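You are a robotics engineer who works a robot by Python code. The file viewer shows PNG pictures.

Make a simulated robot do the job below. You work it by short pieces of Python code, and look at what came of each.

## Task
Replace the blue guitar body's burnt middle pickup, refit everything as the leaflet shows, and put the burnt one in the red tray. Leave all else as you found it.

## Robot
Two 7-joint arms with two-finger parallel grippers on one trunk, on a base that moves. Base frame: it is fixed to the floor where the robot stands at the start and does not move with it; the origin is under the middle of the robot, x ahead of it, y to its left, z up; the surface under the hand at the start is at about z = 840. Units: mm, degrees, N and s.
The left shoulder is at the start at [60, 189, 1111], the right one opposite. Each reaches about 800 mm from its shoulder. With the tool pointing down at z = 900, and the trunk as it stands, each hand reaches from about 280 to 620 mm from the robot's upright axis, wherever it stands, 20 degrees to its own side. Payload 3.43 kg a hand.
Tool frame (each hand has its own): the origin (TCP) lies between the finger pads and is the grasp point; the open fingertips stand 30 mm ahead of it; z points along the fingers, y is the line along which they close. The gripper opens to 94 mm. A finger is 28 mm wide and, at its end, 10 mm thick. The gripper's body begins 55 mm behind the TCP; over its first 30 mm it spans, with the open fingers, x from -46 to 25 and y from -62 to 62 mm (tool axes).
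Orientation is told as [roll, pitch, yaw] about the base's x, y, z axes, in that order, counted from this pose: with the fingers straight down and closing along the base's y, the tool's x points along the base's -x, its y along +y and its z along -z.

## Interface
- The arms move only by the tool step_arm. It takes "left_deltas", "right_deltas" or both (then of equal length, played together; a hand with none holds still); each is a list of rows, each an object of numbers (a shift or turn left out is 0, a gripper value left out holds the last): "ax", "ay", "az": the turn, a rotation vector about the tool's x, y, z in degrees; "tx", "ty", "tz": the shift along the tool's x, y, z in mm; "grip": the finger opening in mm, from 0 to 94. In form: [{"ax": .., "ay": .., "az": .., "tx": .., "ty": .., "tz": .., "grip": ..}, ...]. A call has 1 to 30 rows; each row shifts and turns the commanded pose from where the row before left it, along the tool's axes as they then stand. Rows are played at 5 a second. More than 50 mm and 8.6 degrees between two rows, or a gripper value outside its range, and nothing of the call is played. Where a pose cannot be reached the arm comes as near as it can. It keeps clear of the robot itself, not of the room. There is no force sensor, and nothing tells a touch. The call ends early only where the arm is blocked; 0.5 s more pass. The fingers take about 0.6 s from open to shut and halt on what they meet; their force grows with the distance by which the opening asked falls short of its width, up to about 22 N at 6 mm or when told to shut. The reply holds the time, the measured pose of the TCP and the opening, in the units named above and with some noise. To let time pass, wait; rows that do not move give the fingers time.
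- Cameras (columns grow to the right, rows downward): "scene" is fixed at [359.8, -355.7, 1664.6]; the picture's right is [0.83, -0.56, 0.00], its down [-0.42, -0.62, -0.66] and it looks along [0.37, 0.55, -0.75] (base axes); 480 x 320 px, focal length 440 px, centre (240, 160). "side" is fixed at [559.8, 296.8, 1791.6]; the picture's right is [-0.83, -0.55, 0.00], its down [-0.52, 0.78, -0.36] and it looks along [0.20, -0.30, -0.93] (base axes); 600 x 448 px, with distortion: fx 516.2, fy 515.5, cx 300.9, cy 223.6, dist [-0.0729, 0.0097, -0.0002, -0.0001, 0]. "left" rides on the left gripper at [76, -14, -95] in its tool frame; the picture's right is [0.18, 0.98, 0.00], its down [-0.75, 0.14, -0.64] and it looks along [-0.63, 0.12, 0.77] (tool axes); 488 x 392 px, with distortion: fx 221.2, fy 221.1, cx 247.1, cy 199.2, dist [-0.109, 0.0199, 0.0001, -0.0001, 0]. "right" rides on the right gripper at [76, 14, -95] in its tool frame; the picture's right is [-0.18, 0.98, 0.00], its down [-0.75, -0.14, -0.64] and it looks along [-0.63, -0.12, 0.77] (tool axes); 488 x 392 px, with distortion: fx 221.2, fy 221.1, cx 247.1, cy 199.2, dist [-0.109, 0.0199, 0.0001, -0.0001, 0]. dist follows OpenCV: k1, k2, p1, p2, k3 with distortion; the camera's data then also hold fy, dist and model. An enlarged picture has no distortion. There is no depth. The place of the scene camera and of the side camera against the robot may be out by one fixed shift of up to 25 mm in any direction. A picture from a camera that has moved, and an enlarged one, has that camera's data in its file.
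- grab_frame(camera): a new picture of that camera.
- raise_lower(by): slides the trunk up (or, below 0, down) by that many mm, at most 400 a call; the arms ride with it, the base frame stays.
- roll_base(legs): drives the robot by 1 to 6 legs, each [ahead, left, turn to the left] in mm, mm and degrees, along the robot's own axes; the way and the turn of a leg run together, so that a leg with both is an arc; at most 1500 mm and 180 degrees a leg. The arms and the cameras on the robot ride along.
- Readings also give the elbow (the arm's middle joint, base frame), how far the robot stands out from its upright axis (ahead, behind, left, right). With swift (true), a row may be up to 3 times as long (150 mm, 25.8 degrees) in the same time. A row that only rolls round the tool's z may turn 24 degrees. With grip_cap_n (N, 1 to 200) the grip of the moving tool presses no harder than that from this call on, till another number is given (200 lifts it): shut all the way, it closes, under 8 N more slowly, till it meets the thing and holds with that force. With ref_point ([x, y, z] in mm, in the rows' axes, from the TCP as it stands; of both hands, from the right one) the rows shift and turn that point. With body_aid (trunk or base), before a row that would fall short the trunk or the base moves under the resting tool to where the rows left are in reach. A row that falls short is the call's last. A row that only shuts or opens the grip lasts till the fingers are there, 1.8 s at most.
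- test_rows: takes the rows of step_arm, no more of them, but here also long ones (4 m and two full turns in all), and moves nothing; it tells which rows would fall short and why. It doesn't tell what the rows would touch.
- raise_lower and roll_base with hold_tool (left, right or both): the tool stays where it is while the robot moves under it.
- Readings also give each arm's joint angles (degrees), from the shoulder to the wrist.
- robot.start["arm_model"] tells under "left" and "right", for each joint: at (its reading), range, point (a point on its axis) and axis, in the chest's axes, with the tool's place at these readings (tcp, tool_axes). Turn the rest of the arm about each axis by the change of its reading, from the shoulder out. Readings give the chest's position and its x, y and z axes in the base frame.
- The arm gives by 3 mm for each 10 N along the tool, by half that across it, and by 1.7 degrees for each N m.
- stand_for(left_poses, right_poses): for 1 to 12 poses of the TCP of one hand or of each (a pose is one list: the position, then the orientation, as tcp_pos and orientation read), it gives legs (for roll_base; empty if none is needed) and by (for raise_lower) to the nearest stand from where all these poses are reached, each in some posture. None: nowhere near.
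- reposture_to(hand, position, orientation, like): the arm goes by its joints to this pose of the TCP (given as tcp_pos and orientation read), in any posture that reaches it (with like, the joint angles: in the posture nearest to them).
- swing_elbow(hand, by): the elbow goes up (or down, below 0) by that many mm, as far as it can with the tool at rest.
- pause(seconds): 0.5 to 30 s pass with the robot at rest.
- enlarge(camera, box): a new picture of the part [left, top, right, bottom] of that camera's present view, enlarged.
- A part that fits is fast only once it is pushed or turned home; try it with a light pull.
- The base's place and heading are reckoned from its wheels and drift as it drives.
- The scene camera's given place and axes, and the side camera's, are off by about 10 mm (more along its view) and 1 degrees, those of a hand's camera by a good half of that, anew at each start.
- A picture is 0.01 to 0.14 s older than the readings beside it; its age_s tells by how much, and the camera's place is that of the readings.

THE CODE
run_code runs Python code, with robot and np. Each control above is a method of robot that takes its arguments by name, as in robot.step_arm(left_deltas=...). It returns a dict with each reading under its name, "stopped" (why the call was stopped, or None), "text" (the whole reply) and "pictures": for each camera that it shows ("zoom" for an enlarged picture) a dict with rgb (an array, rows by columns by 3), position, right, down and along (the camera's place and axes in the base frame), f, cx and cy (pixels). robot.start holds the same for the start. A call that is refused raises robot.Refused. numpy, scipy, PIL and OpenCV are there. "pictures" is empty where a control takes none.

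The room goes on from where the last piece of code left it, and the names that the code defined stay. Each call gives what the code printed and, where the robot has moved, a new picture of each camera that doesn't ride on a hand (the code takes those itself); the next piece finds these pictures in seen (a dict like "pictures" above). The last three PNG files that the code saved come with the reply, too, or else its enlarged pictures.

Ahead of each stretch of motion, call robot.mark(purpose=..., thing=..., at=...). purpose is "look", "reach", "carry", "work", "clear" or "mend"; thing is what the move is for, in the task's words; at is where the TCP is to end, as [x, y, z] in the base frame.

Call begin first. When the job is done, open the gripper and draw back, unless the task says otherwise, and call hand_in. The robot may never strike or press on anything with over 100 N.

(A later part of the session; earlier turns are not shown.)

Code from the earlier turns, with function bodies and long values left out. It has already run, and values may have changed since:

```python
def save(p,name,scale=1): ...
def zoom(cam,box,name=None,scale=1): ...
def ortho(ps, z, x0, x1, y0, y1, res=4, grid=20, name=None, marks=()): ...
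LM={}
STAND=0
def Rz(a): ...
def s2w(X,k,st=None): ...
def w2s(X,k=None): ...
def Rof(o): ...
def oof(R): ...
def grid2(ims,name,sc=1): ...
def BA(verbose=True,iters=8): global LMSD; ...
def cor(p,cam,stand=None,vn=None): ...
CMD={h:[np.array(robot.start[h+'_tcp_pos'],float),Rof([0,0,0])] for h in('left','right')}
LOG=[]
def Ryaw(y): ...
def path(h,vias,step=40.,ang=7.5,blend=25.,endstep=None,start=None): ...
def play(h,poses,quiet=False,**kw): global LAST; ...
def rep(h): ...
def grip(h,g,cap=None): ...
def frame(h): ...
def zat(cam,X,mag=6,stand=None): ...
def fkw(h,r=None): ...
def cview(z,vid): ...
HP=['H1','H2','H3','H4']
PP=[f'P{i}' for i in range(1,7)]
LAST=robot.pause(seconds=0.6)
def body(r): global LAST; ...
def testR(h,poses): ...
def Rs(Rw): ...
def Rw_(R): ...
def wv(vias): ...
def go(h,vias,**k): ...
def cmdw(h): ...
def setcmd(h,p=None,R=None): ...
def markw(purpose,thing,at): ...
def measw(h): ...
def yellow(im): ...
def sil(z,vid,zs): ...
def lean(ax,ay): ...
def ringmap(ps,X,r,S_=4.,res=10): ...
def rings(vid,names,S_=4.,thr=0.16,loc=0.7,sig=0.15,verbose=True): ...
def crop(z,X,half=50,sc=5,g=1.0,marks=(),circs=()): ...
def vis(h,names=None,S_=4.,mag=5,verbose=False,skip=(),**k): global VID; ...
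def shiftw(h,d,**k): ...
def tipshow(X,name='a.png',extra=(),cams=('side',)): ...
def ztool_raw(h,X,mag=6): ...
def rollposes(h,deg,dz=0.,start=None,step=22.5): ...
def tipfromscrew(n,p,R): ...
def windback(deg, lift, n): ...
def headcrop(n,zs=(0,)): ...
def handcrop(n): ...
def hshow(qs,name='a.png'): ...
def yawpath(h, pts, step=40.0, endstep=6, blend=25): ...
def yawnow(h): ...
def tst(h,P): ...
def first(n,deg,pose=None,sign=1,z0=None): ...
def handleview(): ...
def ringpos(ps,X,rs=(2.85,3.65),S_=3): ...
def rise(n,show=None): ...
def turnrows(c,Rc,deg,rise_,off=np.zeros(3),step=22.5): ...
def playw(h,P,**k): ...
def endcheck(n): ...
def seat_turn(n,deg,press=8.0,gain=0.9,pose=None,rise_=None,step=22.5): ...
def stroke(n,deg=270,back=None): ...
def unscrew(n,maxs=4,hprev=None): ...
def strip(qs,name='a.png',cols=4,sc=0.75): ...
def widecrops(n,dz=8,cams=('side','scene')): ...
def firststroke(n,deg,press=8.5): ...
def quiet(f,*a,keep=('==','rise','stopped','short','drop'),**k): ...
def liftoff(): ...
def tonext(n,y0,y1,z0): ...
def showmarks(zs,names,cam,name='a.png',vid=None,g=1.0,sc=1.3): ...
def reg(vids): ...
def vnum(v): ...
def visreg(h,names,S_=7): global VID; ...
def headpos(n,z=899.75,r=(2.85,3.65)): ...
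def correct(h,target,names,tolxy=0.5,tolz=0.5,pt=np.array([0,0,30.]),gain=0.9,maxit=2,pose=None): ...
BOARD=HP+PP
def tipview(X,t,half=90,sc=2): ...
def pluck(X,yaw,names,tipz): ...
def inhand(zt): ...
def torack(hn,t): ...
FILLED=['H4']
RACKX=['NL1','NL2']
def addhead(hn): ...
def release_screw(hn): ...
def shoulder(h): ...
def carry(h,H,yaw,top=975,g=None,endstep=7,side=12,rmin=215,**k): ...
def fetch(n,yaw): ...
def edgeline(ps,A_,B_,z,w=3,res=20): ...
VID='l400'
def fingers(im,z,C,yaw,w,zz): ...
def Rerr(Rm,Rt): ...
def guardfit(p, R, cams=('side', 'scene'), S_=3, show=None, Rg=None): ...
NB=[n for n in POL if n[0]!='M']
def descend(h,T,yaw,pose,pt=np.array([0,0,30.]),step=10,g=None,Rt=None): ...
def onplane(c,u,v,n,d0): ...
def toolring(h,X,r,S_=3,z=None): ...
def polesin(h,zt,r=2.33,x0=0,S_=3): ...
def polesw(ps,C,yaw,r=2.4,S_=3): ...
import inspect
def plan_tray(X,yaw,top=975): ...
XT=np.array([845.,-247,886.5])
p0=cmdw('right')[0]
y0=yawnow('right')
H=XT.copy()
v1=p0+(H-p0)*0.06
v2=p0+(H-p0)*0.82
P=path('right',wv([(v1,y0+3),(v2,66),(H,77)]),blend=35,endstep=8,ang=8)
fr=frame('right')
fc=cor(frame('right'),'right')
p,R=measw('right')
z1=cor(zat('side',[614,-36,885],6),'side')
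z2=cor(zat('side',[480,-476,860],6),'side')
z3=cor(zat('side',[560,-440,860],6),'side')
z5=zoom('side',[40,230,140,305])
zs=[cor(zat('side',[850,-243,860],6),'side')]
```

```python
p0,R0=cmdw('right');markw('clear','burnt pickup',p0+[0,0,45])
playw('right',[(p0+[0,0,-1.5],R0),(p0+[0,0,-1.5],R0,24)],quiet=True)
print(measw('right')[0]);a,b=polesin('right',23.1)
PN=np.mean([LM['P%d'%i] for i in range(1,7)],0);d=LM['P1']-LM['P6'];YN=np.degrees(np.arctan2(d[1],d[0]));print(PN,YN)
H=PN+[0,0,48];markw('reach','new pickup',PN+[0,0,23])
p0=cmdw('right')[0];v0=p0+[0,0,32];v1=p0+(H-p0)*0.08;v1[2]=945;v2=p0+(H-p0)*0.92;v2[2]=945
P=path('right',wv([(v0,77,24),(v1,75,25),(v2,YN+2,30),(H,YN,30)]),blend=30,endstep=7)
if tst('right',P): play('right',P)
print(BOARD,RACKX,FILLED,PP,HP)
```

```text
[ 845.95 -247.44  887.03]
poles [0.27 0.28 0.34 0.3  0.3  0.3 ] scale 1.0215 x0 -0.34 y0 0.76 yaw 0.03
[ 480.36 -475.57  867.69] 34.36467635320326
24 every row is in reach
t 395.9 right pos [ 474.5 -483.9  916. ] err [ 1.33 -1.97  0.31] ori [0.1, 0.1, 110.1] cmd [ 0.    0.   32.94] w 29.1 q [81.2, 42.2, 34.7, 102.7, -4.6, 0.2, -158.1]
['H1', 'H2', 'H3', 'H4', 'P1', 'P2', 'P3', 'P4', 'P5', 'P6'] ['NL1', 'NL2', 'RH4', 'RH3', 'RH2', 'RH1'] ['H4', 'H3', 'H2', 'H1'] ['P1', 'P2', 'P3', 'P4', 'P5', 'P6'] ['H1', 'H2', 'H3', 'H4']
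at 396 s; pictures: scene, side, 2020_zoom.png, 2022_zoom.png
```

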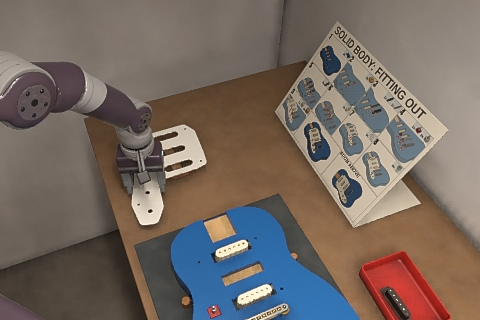

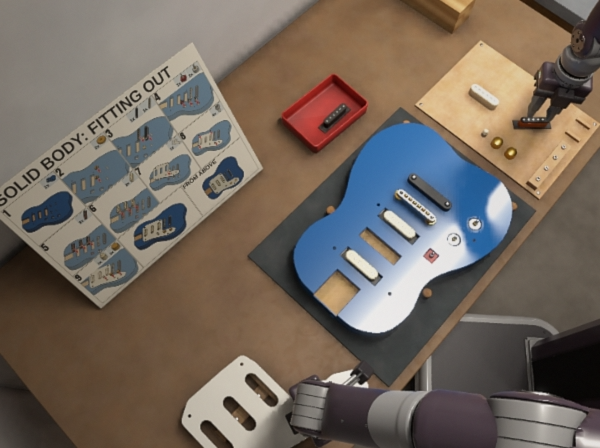

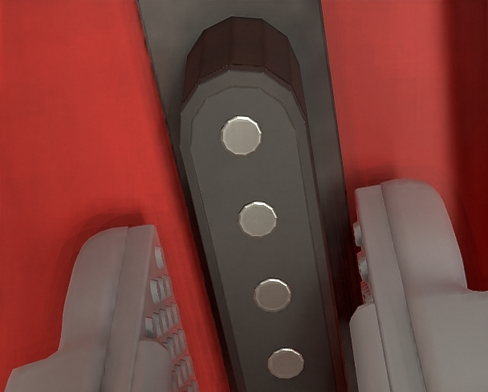

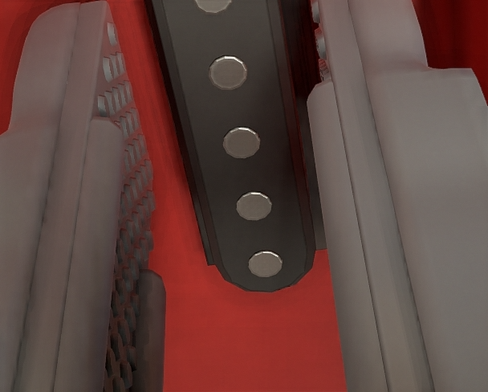

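```python
print(LAST['text'])
r=robot.grab_frame(camera='right');print(r['text']);save(r['pictures']['right'],'c.png',1.5)
print(robot.start['arm_model']['right'])
for l in LOG[-5:]: print(l.get('t'),l.get('right_orientation'),l.get('right_joint angles'))
```

```text
t: 395.9
left_tcp_pos: [566.8, 267.9, 899.2]
left_orientation: [0.0, 0.1, 59.9]
left_gripper_width: 63.4
left_joint angles: [-7.5, 63.5, 31.5, 46.8, 0.2, 38.3, 38.6]
left_elbow: [383.1, 200.5, 1297.2]
right_tcp_pos: [474.5, -483.9, 916.0]
right_orientation: [0.1, 0.1, 110.1]
right_gripper_width: 29.1
right_joint angles: [81.2, 42.2, 34.7, 102.7, -4.6, 0.2, -158.1]
right_elbow: [450.7, -455.5, 1391.2]
right joints allow a turn about the tool's z of: [360.0, -170.0]
trunk travel left (down, up): [-845.0, 145.0]
robot x, y, heading: [146.5, -103.3, 28.5]
stands out: [597.0, 251.0, 261.0, 594.0]
chest position: [145.2, -104.3, 1273.4]
chest axes: [[0.878, 0.4787, -0.0014], [-0.4787, 0.878, 0.0013], [0.0019, -0.0005, 1.0]]
taken
{'at': [0.23, 4.67, 16.78, 117.88, 0.0, 40.64, -0.23], 'range': [[-129.0, 129.0], [-18.0, 155.0], [-26.0, 95.0], [2.0, 147.0], [-164.0, 164.0], [-115.0, 55.0], [-172.0, 172.0]], 'point': [[58.6, -188.8, -99.5], [58.5, -188.8, 0.5], [71.2, -188.8, 158.7], [161.4, -189.2, 293.9], [244.1, -189.5, 251.0], [364.2, -190.0, 111.7], [364.3, -190.0, 41.7]], 'axis': [[0.0014, -0.0001, -1.0], [0.004, 1.0, -0.0001], [0.004, 1.0, -0.0001], [0.004, 1.0, -0.0001], [0.6527, -0.0026, -0.7576], [0.004, 1.0, -0.0001], [0.0018, -0.0001, -1.0]], 'slides': [False, False, False, False, False, False, False], 'tcp': [364.5, -190.0, -93.3], 'tool_axes': [[-1.0, 0.0, -0.0018], [0.0, 1.0, -0.0001], [0.0018, -0.0001, -1.0]]}
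384.2 [-0.2, -0.1, -11.0] [-1.8, 46.9, 20.4, 97.0, -0.8, 15.6, 42.2]
388.1 [-0.3, -0.1, 75.6] [31.1, 85.0, -0.4, 43.9, 0.0, 51.1, -78.1]
389.2 [-0.3, -0.2, 75.6] [31.0, 92.1, -2.1, 37.3, 0.1, 52.3, -78.1]
390.0 [-0.2, -0.2, 75.6] [31.0, 93.2, -2.6, 36.1, 0.1, 53.0, -78.1]
395.9 [0.1, 0.1, 110.1] [81.2, 42.2, 34.7, 102.7, -4.6, 0.2, -158.1]
at 396 s; pictures: c.png
```

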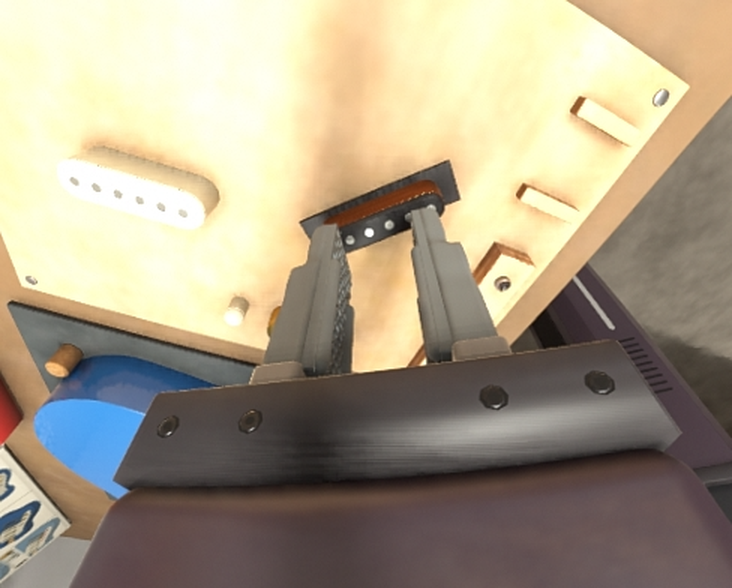

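```python
print(R0)
R0=np.diag([-1.,1,-1])
print(oof(CMD['right'][1]),oof(CMD['left'][1]),yawnow('right'))
zs=[cor(zat('side',[867,-243,860],4),'side')]
ortho(zs,868,770,960,-350,-140,res=4,grid=20,name='a.png')
# which global names do the helpers rely on?
used=set()
for k,v in list(globals().items()):
    if inspect.isfunction(v) and v.__globals__ is globals():
        def co(c):
            used.update(c.co_names)
            for x in c.co_consts:
                if hasattr(x,'co_names'): co(x)
        co(v.__code__)
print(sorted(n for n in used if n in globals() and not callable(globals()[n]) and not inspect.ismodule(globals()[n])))
```

```text
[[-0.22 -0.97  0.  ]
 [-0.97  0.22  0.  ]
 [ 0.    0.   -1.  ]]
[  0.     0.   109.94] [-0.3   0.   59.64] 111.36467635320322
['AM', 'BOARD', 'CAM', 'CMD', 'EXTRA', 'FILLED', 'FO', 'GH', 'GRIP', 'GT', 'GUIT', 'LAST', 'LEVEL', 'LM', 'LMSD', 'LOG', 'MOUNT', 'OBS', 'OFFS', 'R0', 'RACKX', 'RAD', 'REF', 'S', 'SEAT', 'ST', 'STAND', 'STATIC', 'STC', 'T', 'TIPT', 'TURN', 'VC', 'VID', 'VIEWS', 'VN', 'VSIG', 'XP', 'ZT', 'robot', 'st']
at 396 s; pictures: a.png
```

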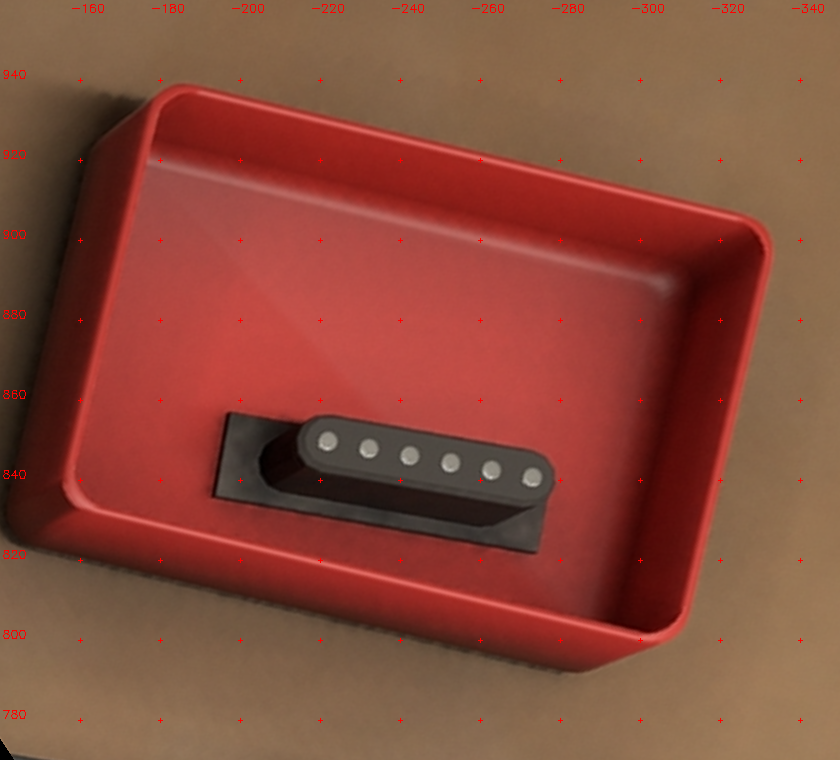

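```python
markw('mend','new pickup',PN+[0,0,42])
P=yawpath('right',[yawnow('right'),(PN+[0,0,42],YN)],endstep=6)
if tst('right',P): play('right',P,swift=True)
NBD=PP+RACKX
p,R=vis('right',NBD,verbose=True)
print(R.T@(PN-p))
save(frame('right'),'c.png',1.5)
```

```text
4 every row is in reach
t 397.5 right pos [ 473.1 -483.8  910. ] err [-0.07 -1.87  0.31] ori [0.1, -0.1, 32.8] cmd [ 0.    0.   32.94] w 29.1 q [81.5, 42.1, 38.4, 98.9, 18.1, 0.6, -103.7]
P1(-0.39,0.21|0.37) P2(-0.48,0.12|0.36) P3(-0.53,0.08|0.35) P4(-0.62,0.02|0.35) P5(-0.85,0.02|0.22) P6(-0.99,-0.00|0.19) 
r347 6 rms 0.53 vn [-0.25  0.3   1.33  0.01  0.   -0.08] tool [ 479.96 -477.86  909.85] [ 0.02 -0.13 34.23]
[-1.52  1.66 42.16]
at 397 s; pictures: scene, side, c.png
```

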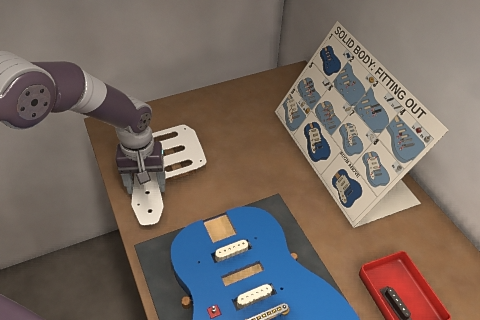

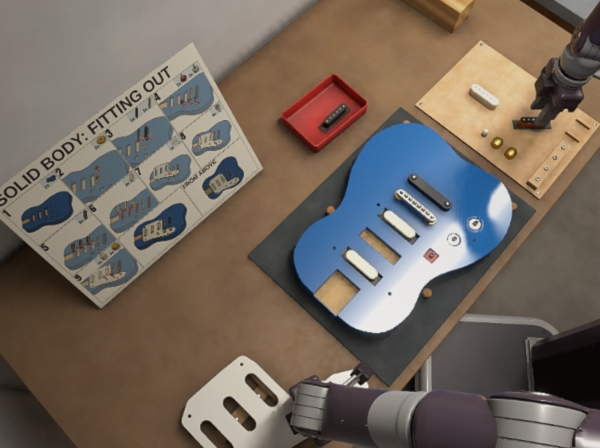

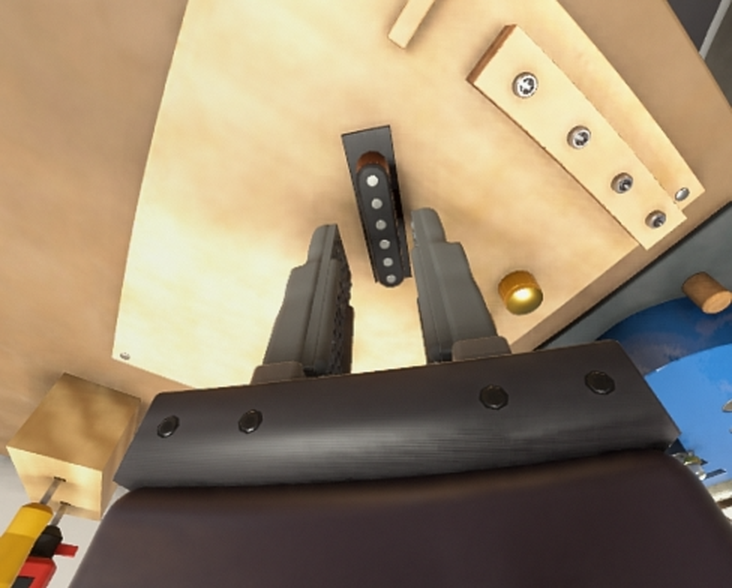

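```python
markw('reach','new pickup',PN+[0,0,23])
descend('right',PN,YN,(p,R),pt=np.array([0,0,23.]))
p,R=vis('right',NBD,verbose=True);print(R.T@(PN-p))
a,b=polesin('right',(R.T@(PN-p))[2],x0=(R.T@(PN-p))[0])
print([(n,LM[n],n in LMSD) for n in RACKX])
save(frame('right'),'c.png',1.5)
```

```text
P1(0.75,-0.00|0.35) P2(0.71,-0.05|0.33) P3(0.72,-0.02|0.36) P4(0.67,-0.09|0.34) P5(0.45,-0.09|0.21) P6(0.38,-0.01|0.18) NL1(0.19,0.19|0.22) RH4(0.33,-0.04|0.34) RH3(0.27,0.11|0.27) 
r348 9 rms 0.45 vn [ 0.28 -0.4   0.22  0.04 -0.    0.05] tool [ 480.94 -474.62  891.37] [ 0.16 -0.1  34.25]
[ 1.05 -0.53 23.68]
poles [0.23 0.29 0.38 0.34 0.36 0.36] scale 1.0012 x0 1.04 y0 -0.58 yaw -0.10
[('NL1', array([ 401.29, -332.83,  845.11]), True), ('NL2', array([ 362.43, -559.28,  845.11]), True), ('RH4', array([ 401.95, -451.41,  862.76]), True), ('RH3', array([ 407.18, -417.89,  862.75]), True), ('RH2', array([ 412.97, -384.06,  862.72]), True), ('RH1', array([ 418.13, -351.43,  862.71]), True)]
at 398 s; pictures: scene, side, c.png
```

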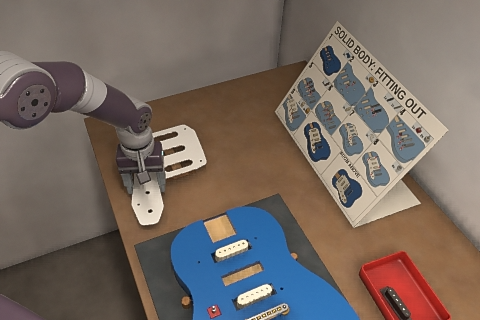

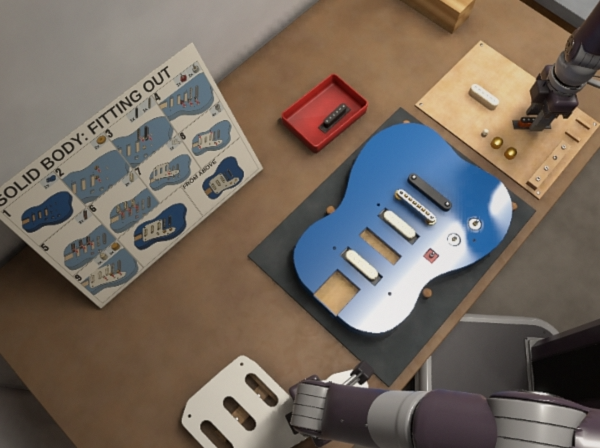

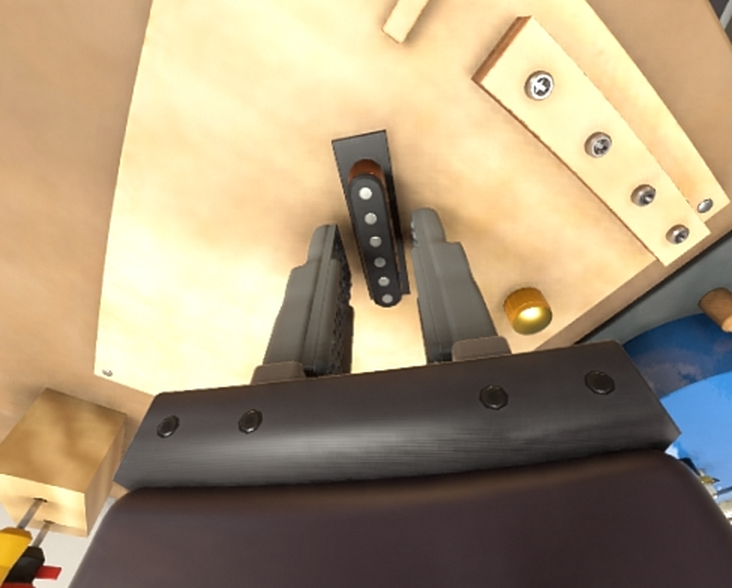

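```python
grip('right',0,cap=200)
a,b=polesin('right',23.7,x0=1.05)
CAV=np.array([614.2,-36.45,897.8]);TP=np.array([a[1],b[1],23.7])
markw('carry','new pickup',CAV+[0,0,23.7])
p0=cmdw('right')[0];H=CAV-Ryaw(-9.7)@TP+[0,0,21]+[1.2,0.8,0]
v0=p0+[0,0,35];v1=p0+(H-p0)*0.1;v1[2]=975;v1[0]+=8;vm=np.array([560,-280,978.]);v2=p0+(H-p0)*0.96;v2[2]=972
P=path('right',wv([(v0,YN),(v1,YN-3),(vm,12),(v2,-9),(H,-9.7)]),blend=35,endstep=6)
if tst('right',P): play('right',P)
print(NB)
p,R=vis('right',NB,verbose=True)
a,b=polesin('right',23.7,x0=1.05)
print('poles in world',p+R@[a[1],b[1],23.7],CAV)
save(frame('right'),'c.png',2)
```

```text
t 399.0 right pos [ 474.3 -480.7  891. ] err [ 0.68 -1.05  0.47] ori [0.0, 0.3, 32.9] cmd [-0.01  0.11 33.05] w 14.0 q [80.6, 44.7, 40.1, 95.9, 18.7, -0.9, -103.6]
poles [0.24 0.27 0.35 0.34 0.36 0.28] scale 1.0044 x0 0.68 y0 -0.15 yaw 0.17
16 right hand would fall short: row 11, 12, 13 (row 11: joint 5 at its end (1 is at the shoulder); short by 10.0 mm and 1.0 degrees; another posture of the arm reaches the last pose; with body_aid the robot looks for a place from which the rows are in reach)
['B6', 'B5', 'B4', 'B3', 'B2', 'B1', 'N6', 'N5', 'N4', 'N3', 'N2', 'N1']

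Traceback (most recent call last):
  File "code51", line 15, in vis
    p,R=pnp(vid)
        ~~~^^^^^
  File "code32", line 8, in pnp
    s=gn(f,np.zeros(6));VN[vid]=s.x;p,R=vtool(vid)
  File "code14", line 6, in gn
    r=f(x);J=np.empty((len(r),len(x)))
  File "code32", line 6, in f
    pos,R=truepose(V,vn=x);c=(P-pos)@R.T
                              ~^~~~
ValueError: operands could not be broadcast together with shapes (0,) (3,)
at 399 s; pictures: scene, side, 2058_zoom.png, 2062_zoom.png, 2063_zoom.png
```

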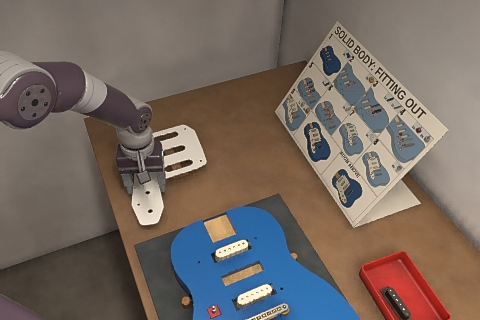

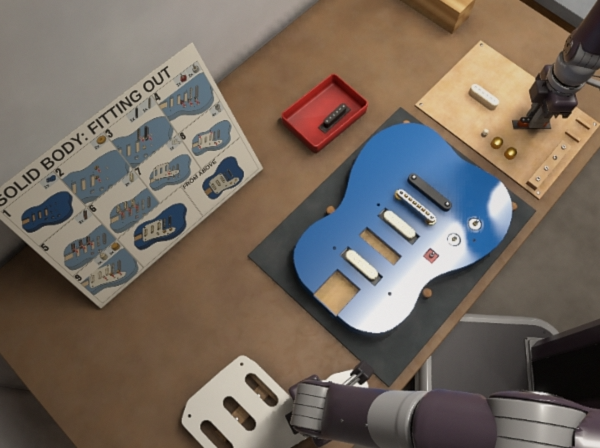

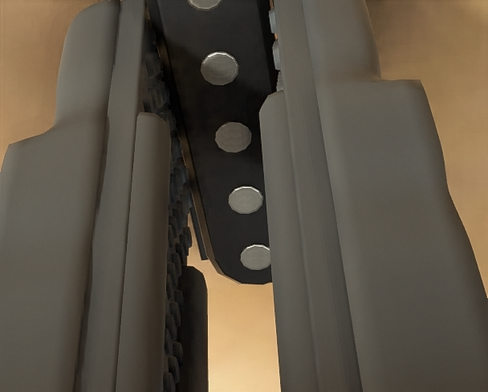

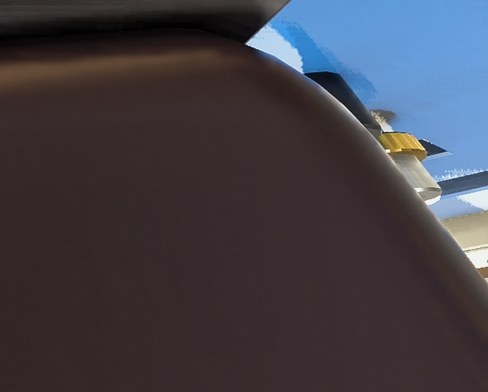

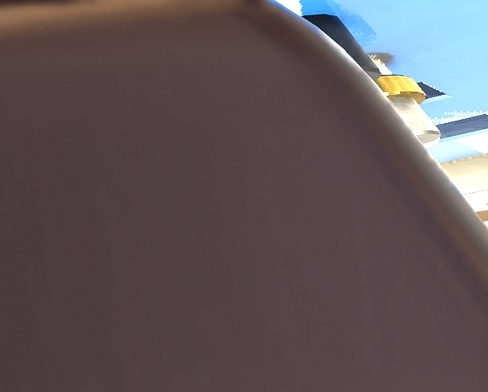

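```python
TP=np.array([0.7,-0.15,23.7]);H=CAV-Ryaw(-9.7)@TP+[0,0,21]+[1.2,0.8,0]
cands={}
for name,(dx,xm,ym) in dict(a=(25,590,12),b=(40,610,12),c=(15,560,0),d=(0,548,12),e=(25,590,25)).items():
    v0=p0+[0,0,30];v1=p0+(H-p0)*0.1;v1[2]=965;v1[0]+=dx;vm=np.array([xm,-280,975.]);v2=p0+(H-p0)*0.96;v2[2]=970;v2[0]+=3
    cands[name]=path('right',wv([(v0,YN),(v1,YN-3),(vm,ym),(v2,-9),(H,-9.7)]),blend=35,endstep=6)
    print(name,end=' ');tst('right',cands[name])
```

```text
a 16 right hand would fall short: row 10, 12, 13 (row 10: the arm can't take that pose from this posture; short by 38.0 mm and 4.0 degrees; another posture of the arm reaches the last pose; with body_aid the robot looks for a place from which the rows are in reach)
b 16 every row is in reach
c 16 every row is in reach
d 16 every row is in reach
e 16 right hand would fall short: row 10, 12, 13 (row 10: the arm can't take that pose from this posture; short by 38.0 mm and 6.0 degrees; another posture of the arm reaches the last pose; with body_aid the robot looks for a place from which the rows are in reach)
at 399 s; pictures: scene, side
```

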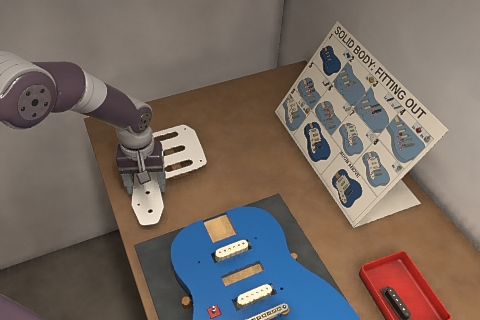

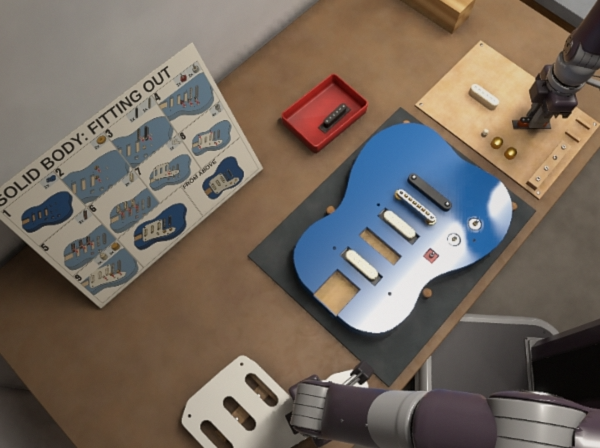

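```python
markw('carry','new pickup',CAV+[0,0,23.7])
play('right',cands['b'])
p,R=vis('right',NB,verbose=True)
a,b=polesin('right',23.7,x0=0.7)
print('poles in world',p+R@[a[1],b[1],23.7],CAV)
save(frame('right'),'c.png',2)
```

```text
t: 401.0
left_tcp_pos: [566.7, 267.7, 899.4]
left_orientation: [0.0, 0.1, 59.9]
left_gripper_width: 63.4
left_joint angles: [-7.6, 63.9, 31.5, 46.6, 0.2, 38.1, 38.7]
left_elbow: [383.9, 198.6, 1295.5]
right_tcp_pos: [585.0, -331.8, 970.2]
right_orientation: [-0.1, -0.4, 15.9]
right_gripper_width: 14.0
right_joint angles: [45.9, 50.4, 2.0, 126.9, 38.5, 0.2, -71.7]
right_elbow: [543.5, -316.5, 1443.1]
right hand out of reach, approached as far as the arm can: row 7 (row 7: the arm can't take that pose from this posture; short by 29.0 mm and 3.0 degrees)
right joints allow a turn about the tool's z of: [360.0, -300.0]
trunk travel left (down, up): [-848.0, 142.0]
robot x, y, heading: [146.5, -103.3, 28.5]
stands out: [596.0, 251.0, 261.0, 472.0]
chest position: [147.0, -103.6, 1275.1]
chest axes: [[0.878, 0.4787, -0.0018], [-0.4787, 0.878, 0.0012], [0.0021, -0.0002, 1.0]]
Traceback (most recent call last):
  File "code124", line 2, in <module>
    play('right',cands['b'])
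    ~~~~^^^^^^^^^^^^^^^^^^^^
  File "code19", line 41, in play
    print(r['text']);raise RuntimeError('stopped')
                     ^^^^^^^^^^^^^^^^^^^^^^^^^^^^^
RuntimeError: stopped
at 401 s; pictures: scene, side
```

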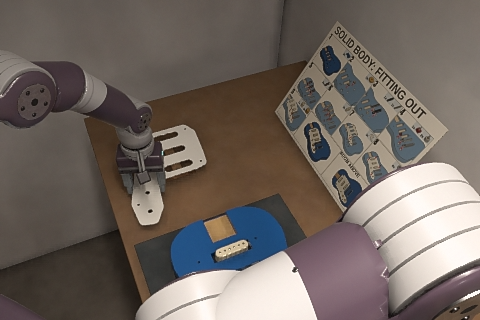

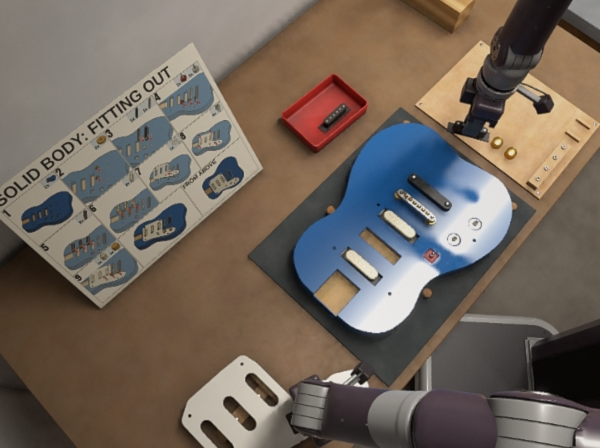

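```python
q0=np.array(LAST['right_joint angles']);q1=np.array([-1.8,45.5,19.5,99.0,0,15.6,41.4])
for s in np.linspace(0,1,7):
    r=dict(LAST);r['right_joint angles']=list(q0+(q1-q0)*s);pp_,RR=fkw('right',r);print(pp_.round(0),oof(RR).round(1))
```

```text
[ 584. -333.  971.] [-0.1 -0.5 15.9]
[ 608. -288.  969.] [ 1.1 -1.3 11.4]
[ 625. -241.  968.] [ 2.2 -1.3  7. ]
[ 633. -192.  967.] [ 2.7 -0.7  2.6]
[ 634. -143.  966.] [ 2.5  0.  -1.8]
[629. -95. 966.] [ 1.5  0.3 -6.3]
[617. -48. 967.] [  0.3  -0.2 -11. ]
at 401 s; pictures: none, as the robot has not moved
```

```python
Hh=H.copy();Hh[2]=970
markw('carry','new pickup',CAV+[0,0,23.7])
tp=w2s(Hh);to=oof(Rs(Ryaw(-9.7)))
r=robot.reposture_to(hand='right',position=[float(x) for x in tp],orientation=[float(x) for x in to],like=[float(x) for x in q1]);body(r)
CMD['right']=[tp.copy(),Rof(to)];rep('right')
p,R=vis('right',NB,verbose=True)
a,b=polesin('right',23.7,x0=0.7)
print('poles in world',p+R@[a[1],b[1],23.7],CAV)
save(frame('right'),'c.png',2)
```

```text
Traceback (most recent call last):
  File "code126", line 4, in <module>
    r=robot.reposture_to(hand='right',position=[float(x) for x in tp],orientation=[float(x) for x in to],like=[float(x) for x in q1]);body(r)
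Refused: it found no way there; nothing moved
at 401 s; pictures: scene, side
```

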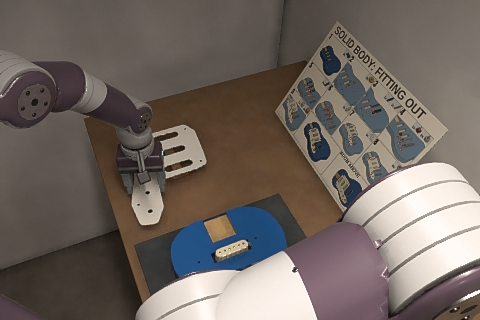

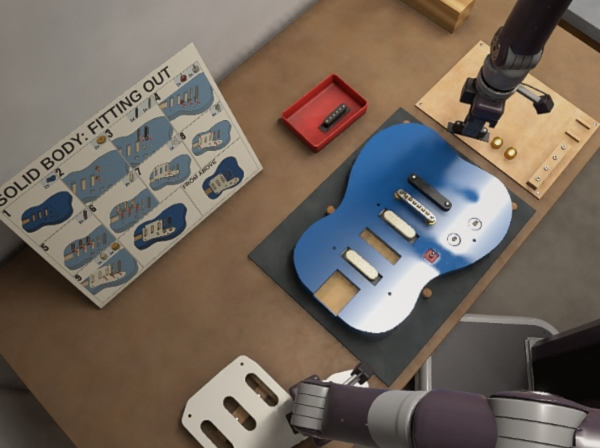

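```python
pm,Rm=measw('right');print(pm,oof(Rm));setcmd('right',pm,Rm)
S0=shoulder('right');print(np.linalg.norm((pm-S0)[:2]),np.linalg.norm((H-S0)[:2]))
cands={}
def mk(vs,step=40): return path('right',wv(vs),blend=35,endstep=6,step=step)
v2=H+[0,-15,27]
cands['straight']=mk([(v2,-9),(H,-9.7)])
cands['straight20']=mk([(v2,-9),(H,-9.7)],20)
cands['in']=mk([([560,-200,970],3),(v2,-9),(H,-9.7)])
cands['out']=mk([([635,-200,968],3),(v2,-9),(H,-9.7)])
cands['out20']=mk([([635,-200,968],3),(v2,-9),(H,-9.7)],20)
PJ=[]
for s in np.linspace(0,1,11)[1:]:
    r=dict(LAST);r['right_joint angles']=list(q0+(q1-q0)*s);pp_,RR=fkw('right',r);PJ.append((pp_,RR,None))
cands['joint']=PJ
for k,P in cands.items(): print(k,end=' ');tst('right',P)
```

```text
[ 588.12 -322.52  970.37] [-0.04 -0.47 17.36]
309.18793358578216 384.56877215926204
straight 10 right hand would fall short: row 4, 6, 7 (row 4: the arm can't take that pose from this posture; short by 35.0 mm and 3.0 degrees; another posture of the arm reaches the last pose; with body_aid the robot looks for a place from which the rows are in reach)
straight20 17 right hand would fall short: row 7, 10, 12, 14 (row 7: the arm can't take that pose from this posture; short by 20.0 mm and 2.0 degrees; another posture of the arm reaches the last pose; with body_aid the robot looks for a place from which the rows are in reach)
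in 11 every row is in reach
out 10 every row is in reach
out20 17 every row is in reach
joint 10 every row is in reach
at 401 s; pictures: scene, side
```

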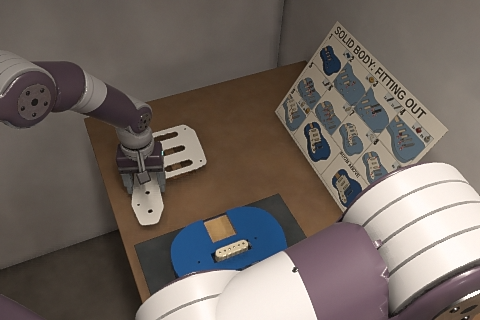

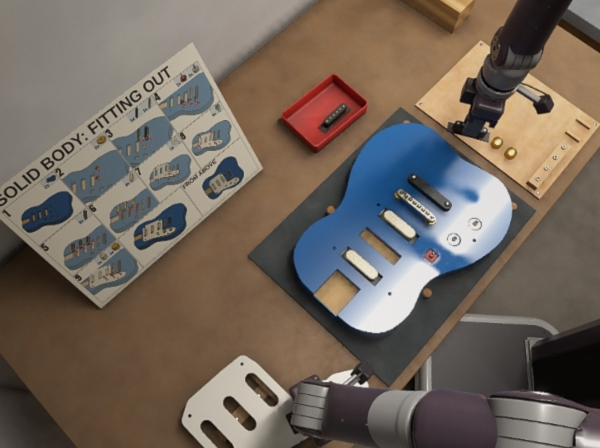

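```python
markw('carry','new pickup',CAV+[0,0,23.7])
PJ=[]
for s in np.linspace(0,1,11)[1:]:
    r=dict(LAST);r['right_joint angles']=list(q0+(q1-q0)*s);pp_,RR=fkw('right',r);PJ.append((pp_,RR,None))
Hh=H.copy();Hh[2]=962;PJ.append((w2s(Hh),Rs(Ryaw(-9.7)),None))
if tst('right',PJ): play('right',PJ)
p,R=vis('right',NB,verbose=True)
a,b=polesin('right',23.7,x0=0.7)
print('poles in world',p+R@[a[1],b[1],23.7],CAV)
save(frame('right'),'c.png',2)
```

```text
11 every row is in reach
t 403.7 right pos [618.1 -44.1 961.5] err [-1.7   1.39 -0.5 ] ori [-0.3, 0.0, -11.2] cmd [  0.     0.   -11.12] w 14.0 q [-2.2, 62.3, -11.4, 115.7, -1.1, 13.4, 42.9]
B6(0.56,-0.50|0.31) B5(0.56,-0.49|0.30) B4(0.60,-0.46|0.27) B3(0.67,-0.47|0.27) B2(0.73,-0.50|0.27) B1(0.77,-0.49|0.27) N6(0.68,-0.14|0.28) N5(0.74,-0.12|0.26) N4(0.87,-0.07|0.26) N3(0.91,-0.02|0.26) N2(0.97,-0.03|0.26) N1(0.98,-0.02|0.28) 
r350 12 rms 0.31 vn [ 0.2  -0.59  0.22  0.07 -0.04 -0.06] tool [613.75 -34.47 961.33] [-0.34  0.08 -9.64]
poles [0.23 0.36 0.36 0.35 0.34 0.31] scale 1.0028 x0 0.54 y0 -0.14 yaw 0.05
poles in world [613.14 -34.66 937.64] [614.2  -36.45 897.8 ]
at 404 s; pictures: scene, side, c.png
```

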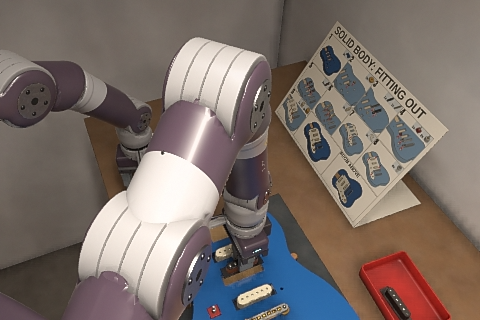

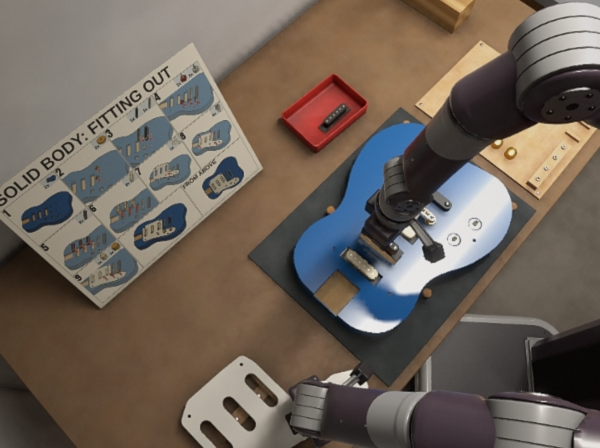

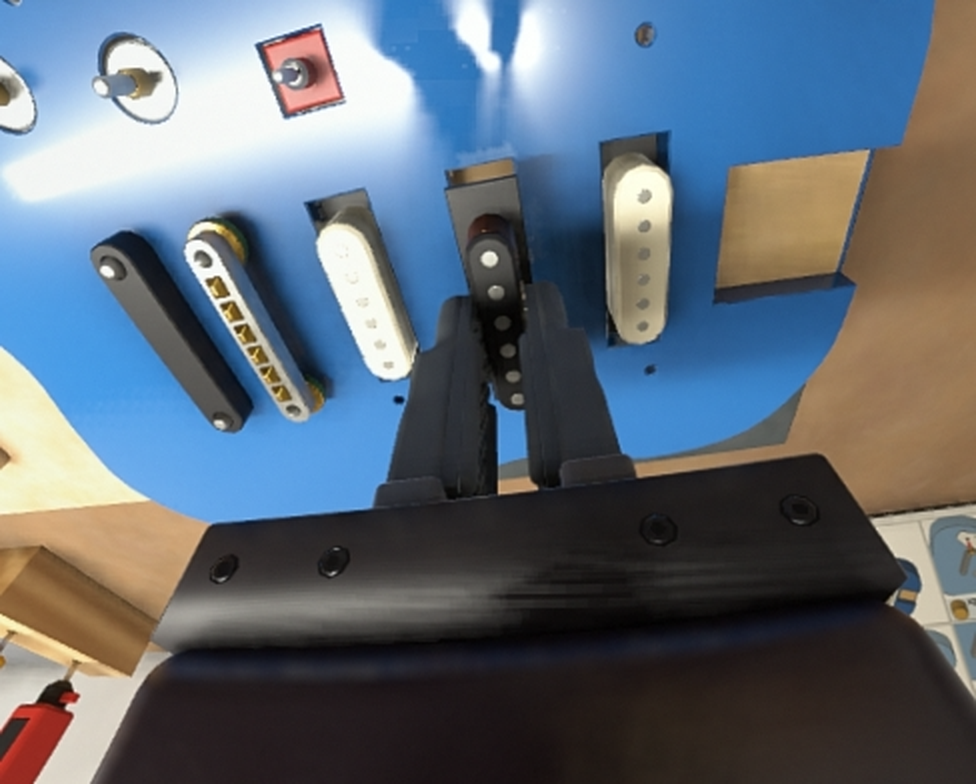

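```python
TB=np.array([0.6,-0.15,46.2]);TGT=np.array([614.2,-36.45,891.5])
descend('right',TGT,-9.7,(p,R),pt=TB)
p,R=correct('right',TGT,NB,tolxy=0.7,tolz=1.5,pt=TB,maxit=1)
z=cview(ztool_raw('right',[35,0,46],5),VID)
u_=Rz(-9.7)@[1,0,0];v_=Rz(-9.7)@[0,1,0];C0=np.array([614.24,-36.5,888.9])
q=crop(z,C0-u_*40,half=170,sc=2,g=.8,marks=[C0-u_*43.25+v_*12.35,C0-u_*43.25-v_*12.35]);save(q,'a.png')
```

```text
err [-0.1  -0.26 -1.11] [ 0.03  0.04 -9.64]
at 405 s; pictures: scene, side, a.png
```

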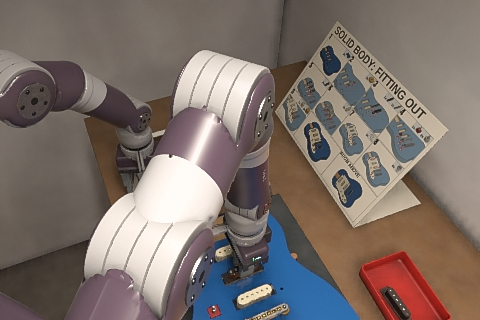

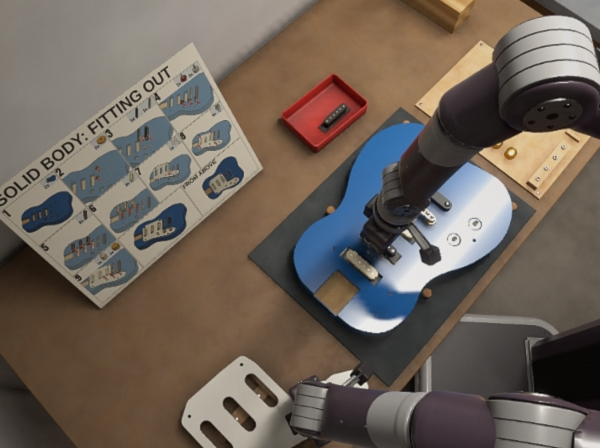

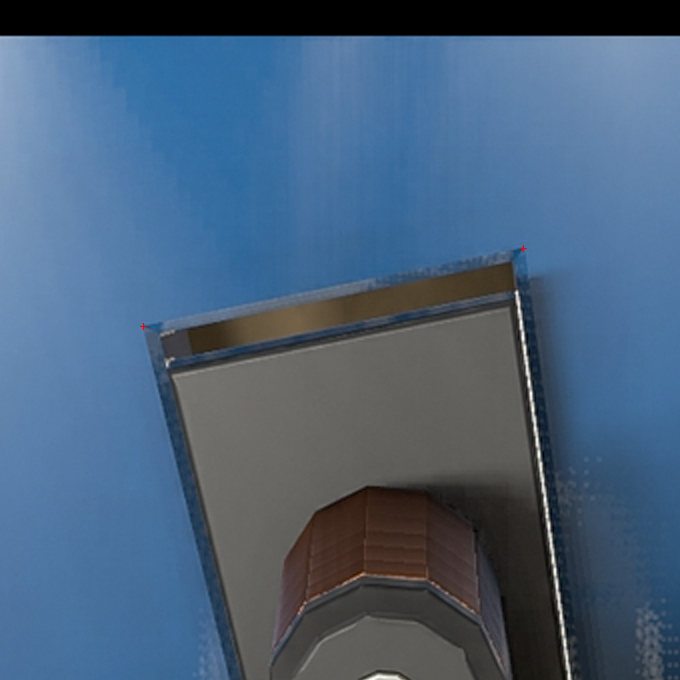

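```python
markw('carry','new pickup',CAV+[0,0,23.7])
shiftw('right',[-0.1,-0.2,-11],step=5,endstep=4)
p,R=quiet(vis,'right',NB,keep=('drop','r'));a,b=polesin('right',23.7,x0=0.7)
print('poles in world',p+R@[a[1],b[1],23.7],CAV,'over cmd',p-cmdw('right')[0])
```

```text
t 406.1 right pos [620.  -45.  928.8] err [-0.71  2.64  1.43] ori [-0.2, 0.2, -11.1] cmd [  0.27  -0.06 -11.17] w 14.0 q [-1.8, 67.2, -9.9, 112.0, -0.4, 10.9, 41.9]
r352 12 rms 0.29 vn [ 0.21 -0.43 -0.28  0.05 -0.07  0.05] tool [615.59 -35.85 928.75] [-0.17  0.17 -9.66]
poles [0.26 0.37 0.36 0.34 0.33 0.27] scale 1.0035 x0 0.54 y0 -0.15 yaw 0.06
poles in world [614.95 -35.96 905.05] [614.2  -36.45 897.8 ] over cmd [-1.49  1.9   1.38]
at 406 s; pictures: scene, side, 2115_zoom.png, 2117_zoom.png, 2119_zoom.png
```

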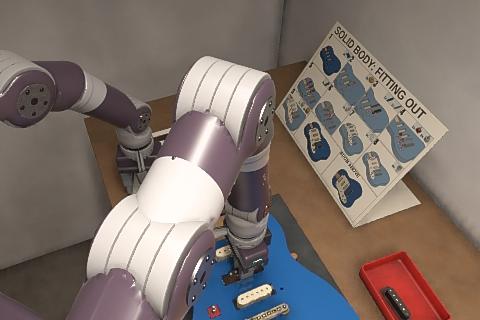

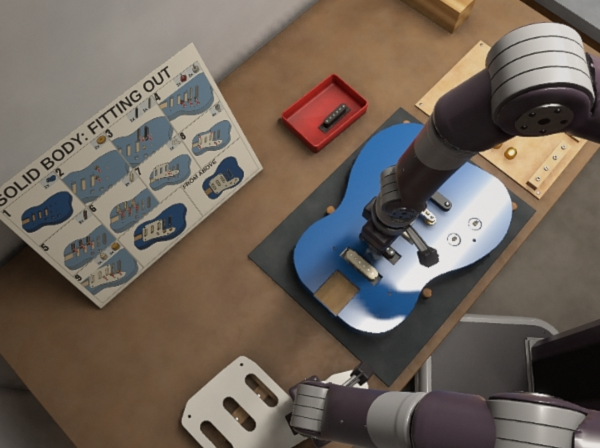

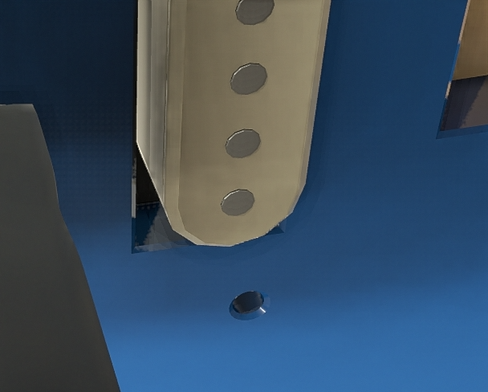

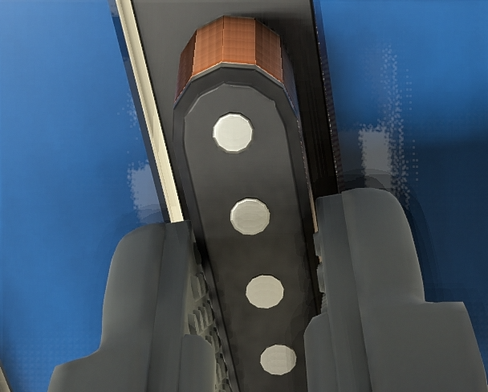

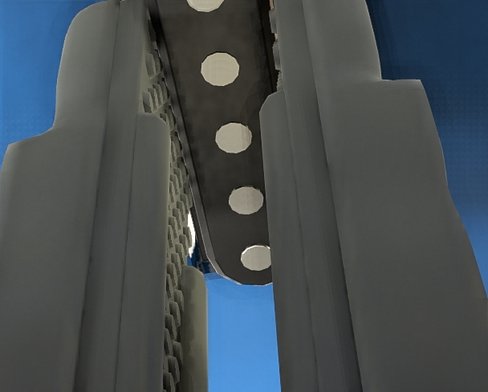

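```python
markw('work','new pickup',CAV+[0,0,23.7])
pc,Rc=cmdw('right');pa=pc+[-0.6,-0.5,-4];pb=pc+[-0.7,-0.6,-8];pd=pc+[-0.7,-0.6,-12.5]
playw('right',[(pa,Rc),(pb,Rc),(pd,Rc),(pd,Rc)])
def seatcheck(zt,x0,names=NB,r=2.33):
    p,R=quiet(vis,'right',names,keep=('drop','r'));a,b=polesin('right',zt,r=r,x0=x0)
    c=np.array([76,14,-95.]);X=c+(np.array([a[1],b[1],zt])-c)/a[0]
    print('in tool by scale',X,'world',p+R@X,'world at zt',p+R@[a[1],b[1],zt],'over cmd',p-cmdw('right')[0]);return p,R,X
p,R,X=seatcheck(23.7,0.6)
```

```text
t 406.9 right pos [620.  -46.  922.4] err [0.   2.22 7.53] ori [-0.1, 0.2, -11.1] cmd [  0.27  -0.06 -11.17] w 14.0 q [-1.7, 68.4, -9.6, 111.0, 0.0, 10.2, 41.4]
r353 12 rms 0.17 vn [-1.2   0.1   0.43  0.   -0.16  0.04] tool [614.97 -35.78 921.54] [-0.15  0.09 -9.73]
poles [0.28 0.38 0.37 0.36 0.33 0.27] scale 1.0026 x0 0.51 y0 -0.14 yaw 0.05
in tool by scale [ 0.71 -0.1  23.39] world [614.21 -35.82 898.15] world at zt [614.39 -35.89 897.85] over cmd [-1.41  2.57  6.68]
at 407 s; pictures: scene, side, 2128_zoom.png, 2130_zoom.png, 2132_zoom.png
```

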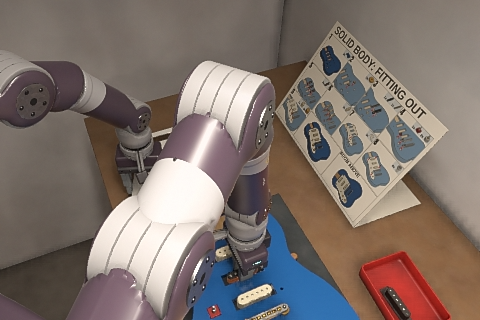

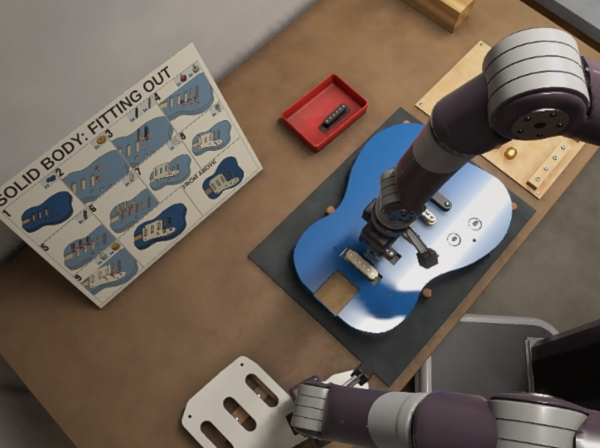

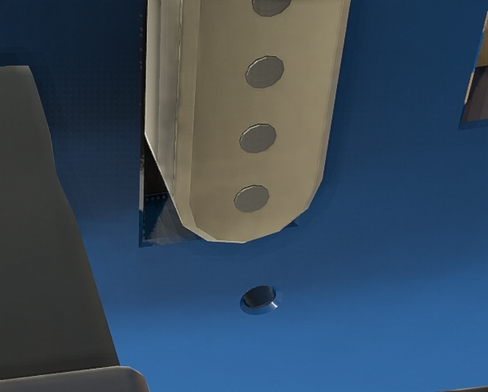

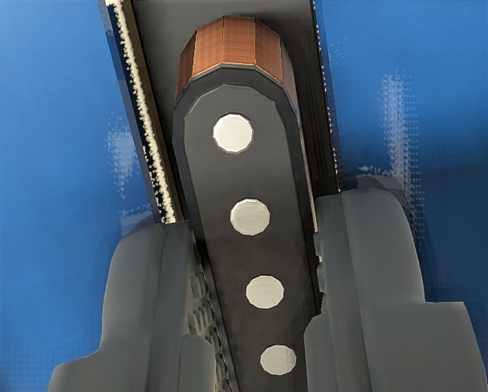

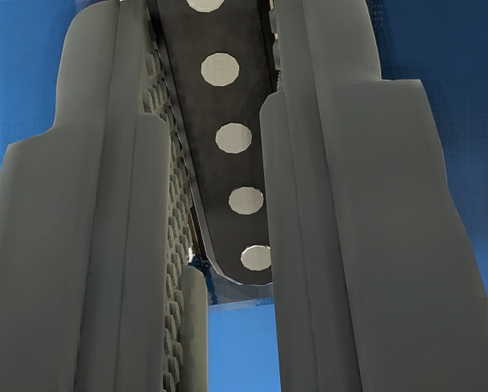

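```python
pc,Rc=cmdw('right')
playw('right',[(pc+[0,0.5,5.5],Rc,0),(pc+[0,0.5,5.5],Rc,0),(pc+[0,0.5,8.5],Rc,0),(pc+[0,0.5,11.5],Rc,0)],grip_cap_n=2.5)
p,R=quiet(vis,'right',NB,keep=('drop','r'));zt=p[2]-897.85
p,R,X=seatcheck(zt,0.6)
```

```text
t 408.0 right pos [618.4 -46.8 925.9] err [-1.61  0.92 -0.47] ori [-0.1, 0.2, -11.1] cmd [  0.27  -0.06 -11.17] w 14.6 q [-1.7, 67.1, -9.4, 112.0, -0.2, 10.3, 41.6]
r354 12 rms 0.27 vn [ 0.07 -0.32  0.32  0.02 -0.08 -0.  ] tool [614.51 -36.68 927.02] [-0.11  0.12 -9.64]
r355 12 rms 0.27 vn [ 0.07 -0.32  0.32  0.02 -0.08 -0.  ] tool [614.51 -36.68 927.02] [-0.11  0.12 -9.64]
code105:12: RankWarning: Polyfit may be poorly conditioned
  a=np.polyfit(xs[ok],out[ok,0],1);b=np.polyfit(xs[ok],out[ok,1],1)
code105:12: RankWarning: Polyfit may be poorly conditioned
  a=np.polyfit(xs[ok],out[ok,0],1);b=np.polyfit(xs[ok],out[ok,1],1)
poles [0.38 0.13 0.05 0.07 0.07 0.07] scale 0.4593 x0 11.94 y0 -0.35 yaw -0.77
in tool by scale [-63.48 -17.24 175.36] world [673.79 -64.57 751.56] world at zt [602.61 -35.06 897.88] over cmd [-1.88  1.17  0.65]
at 408 s; pictures: scene, side, 2148_zoom.png, 2150_zoom.png, 2152_zoom.png
```

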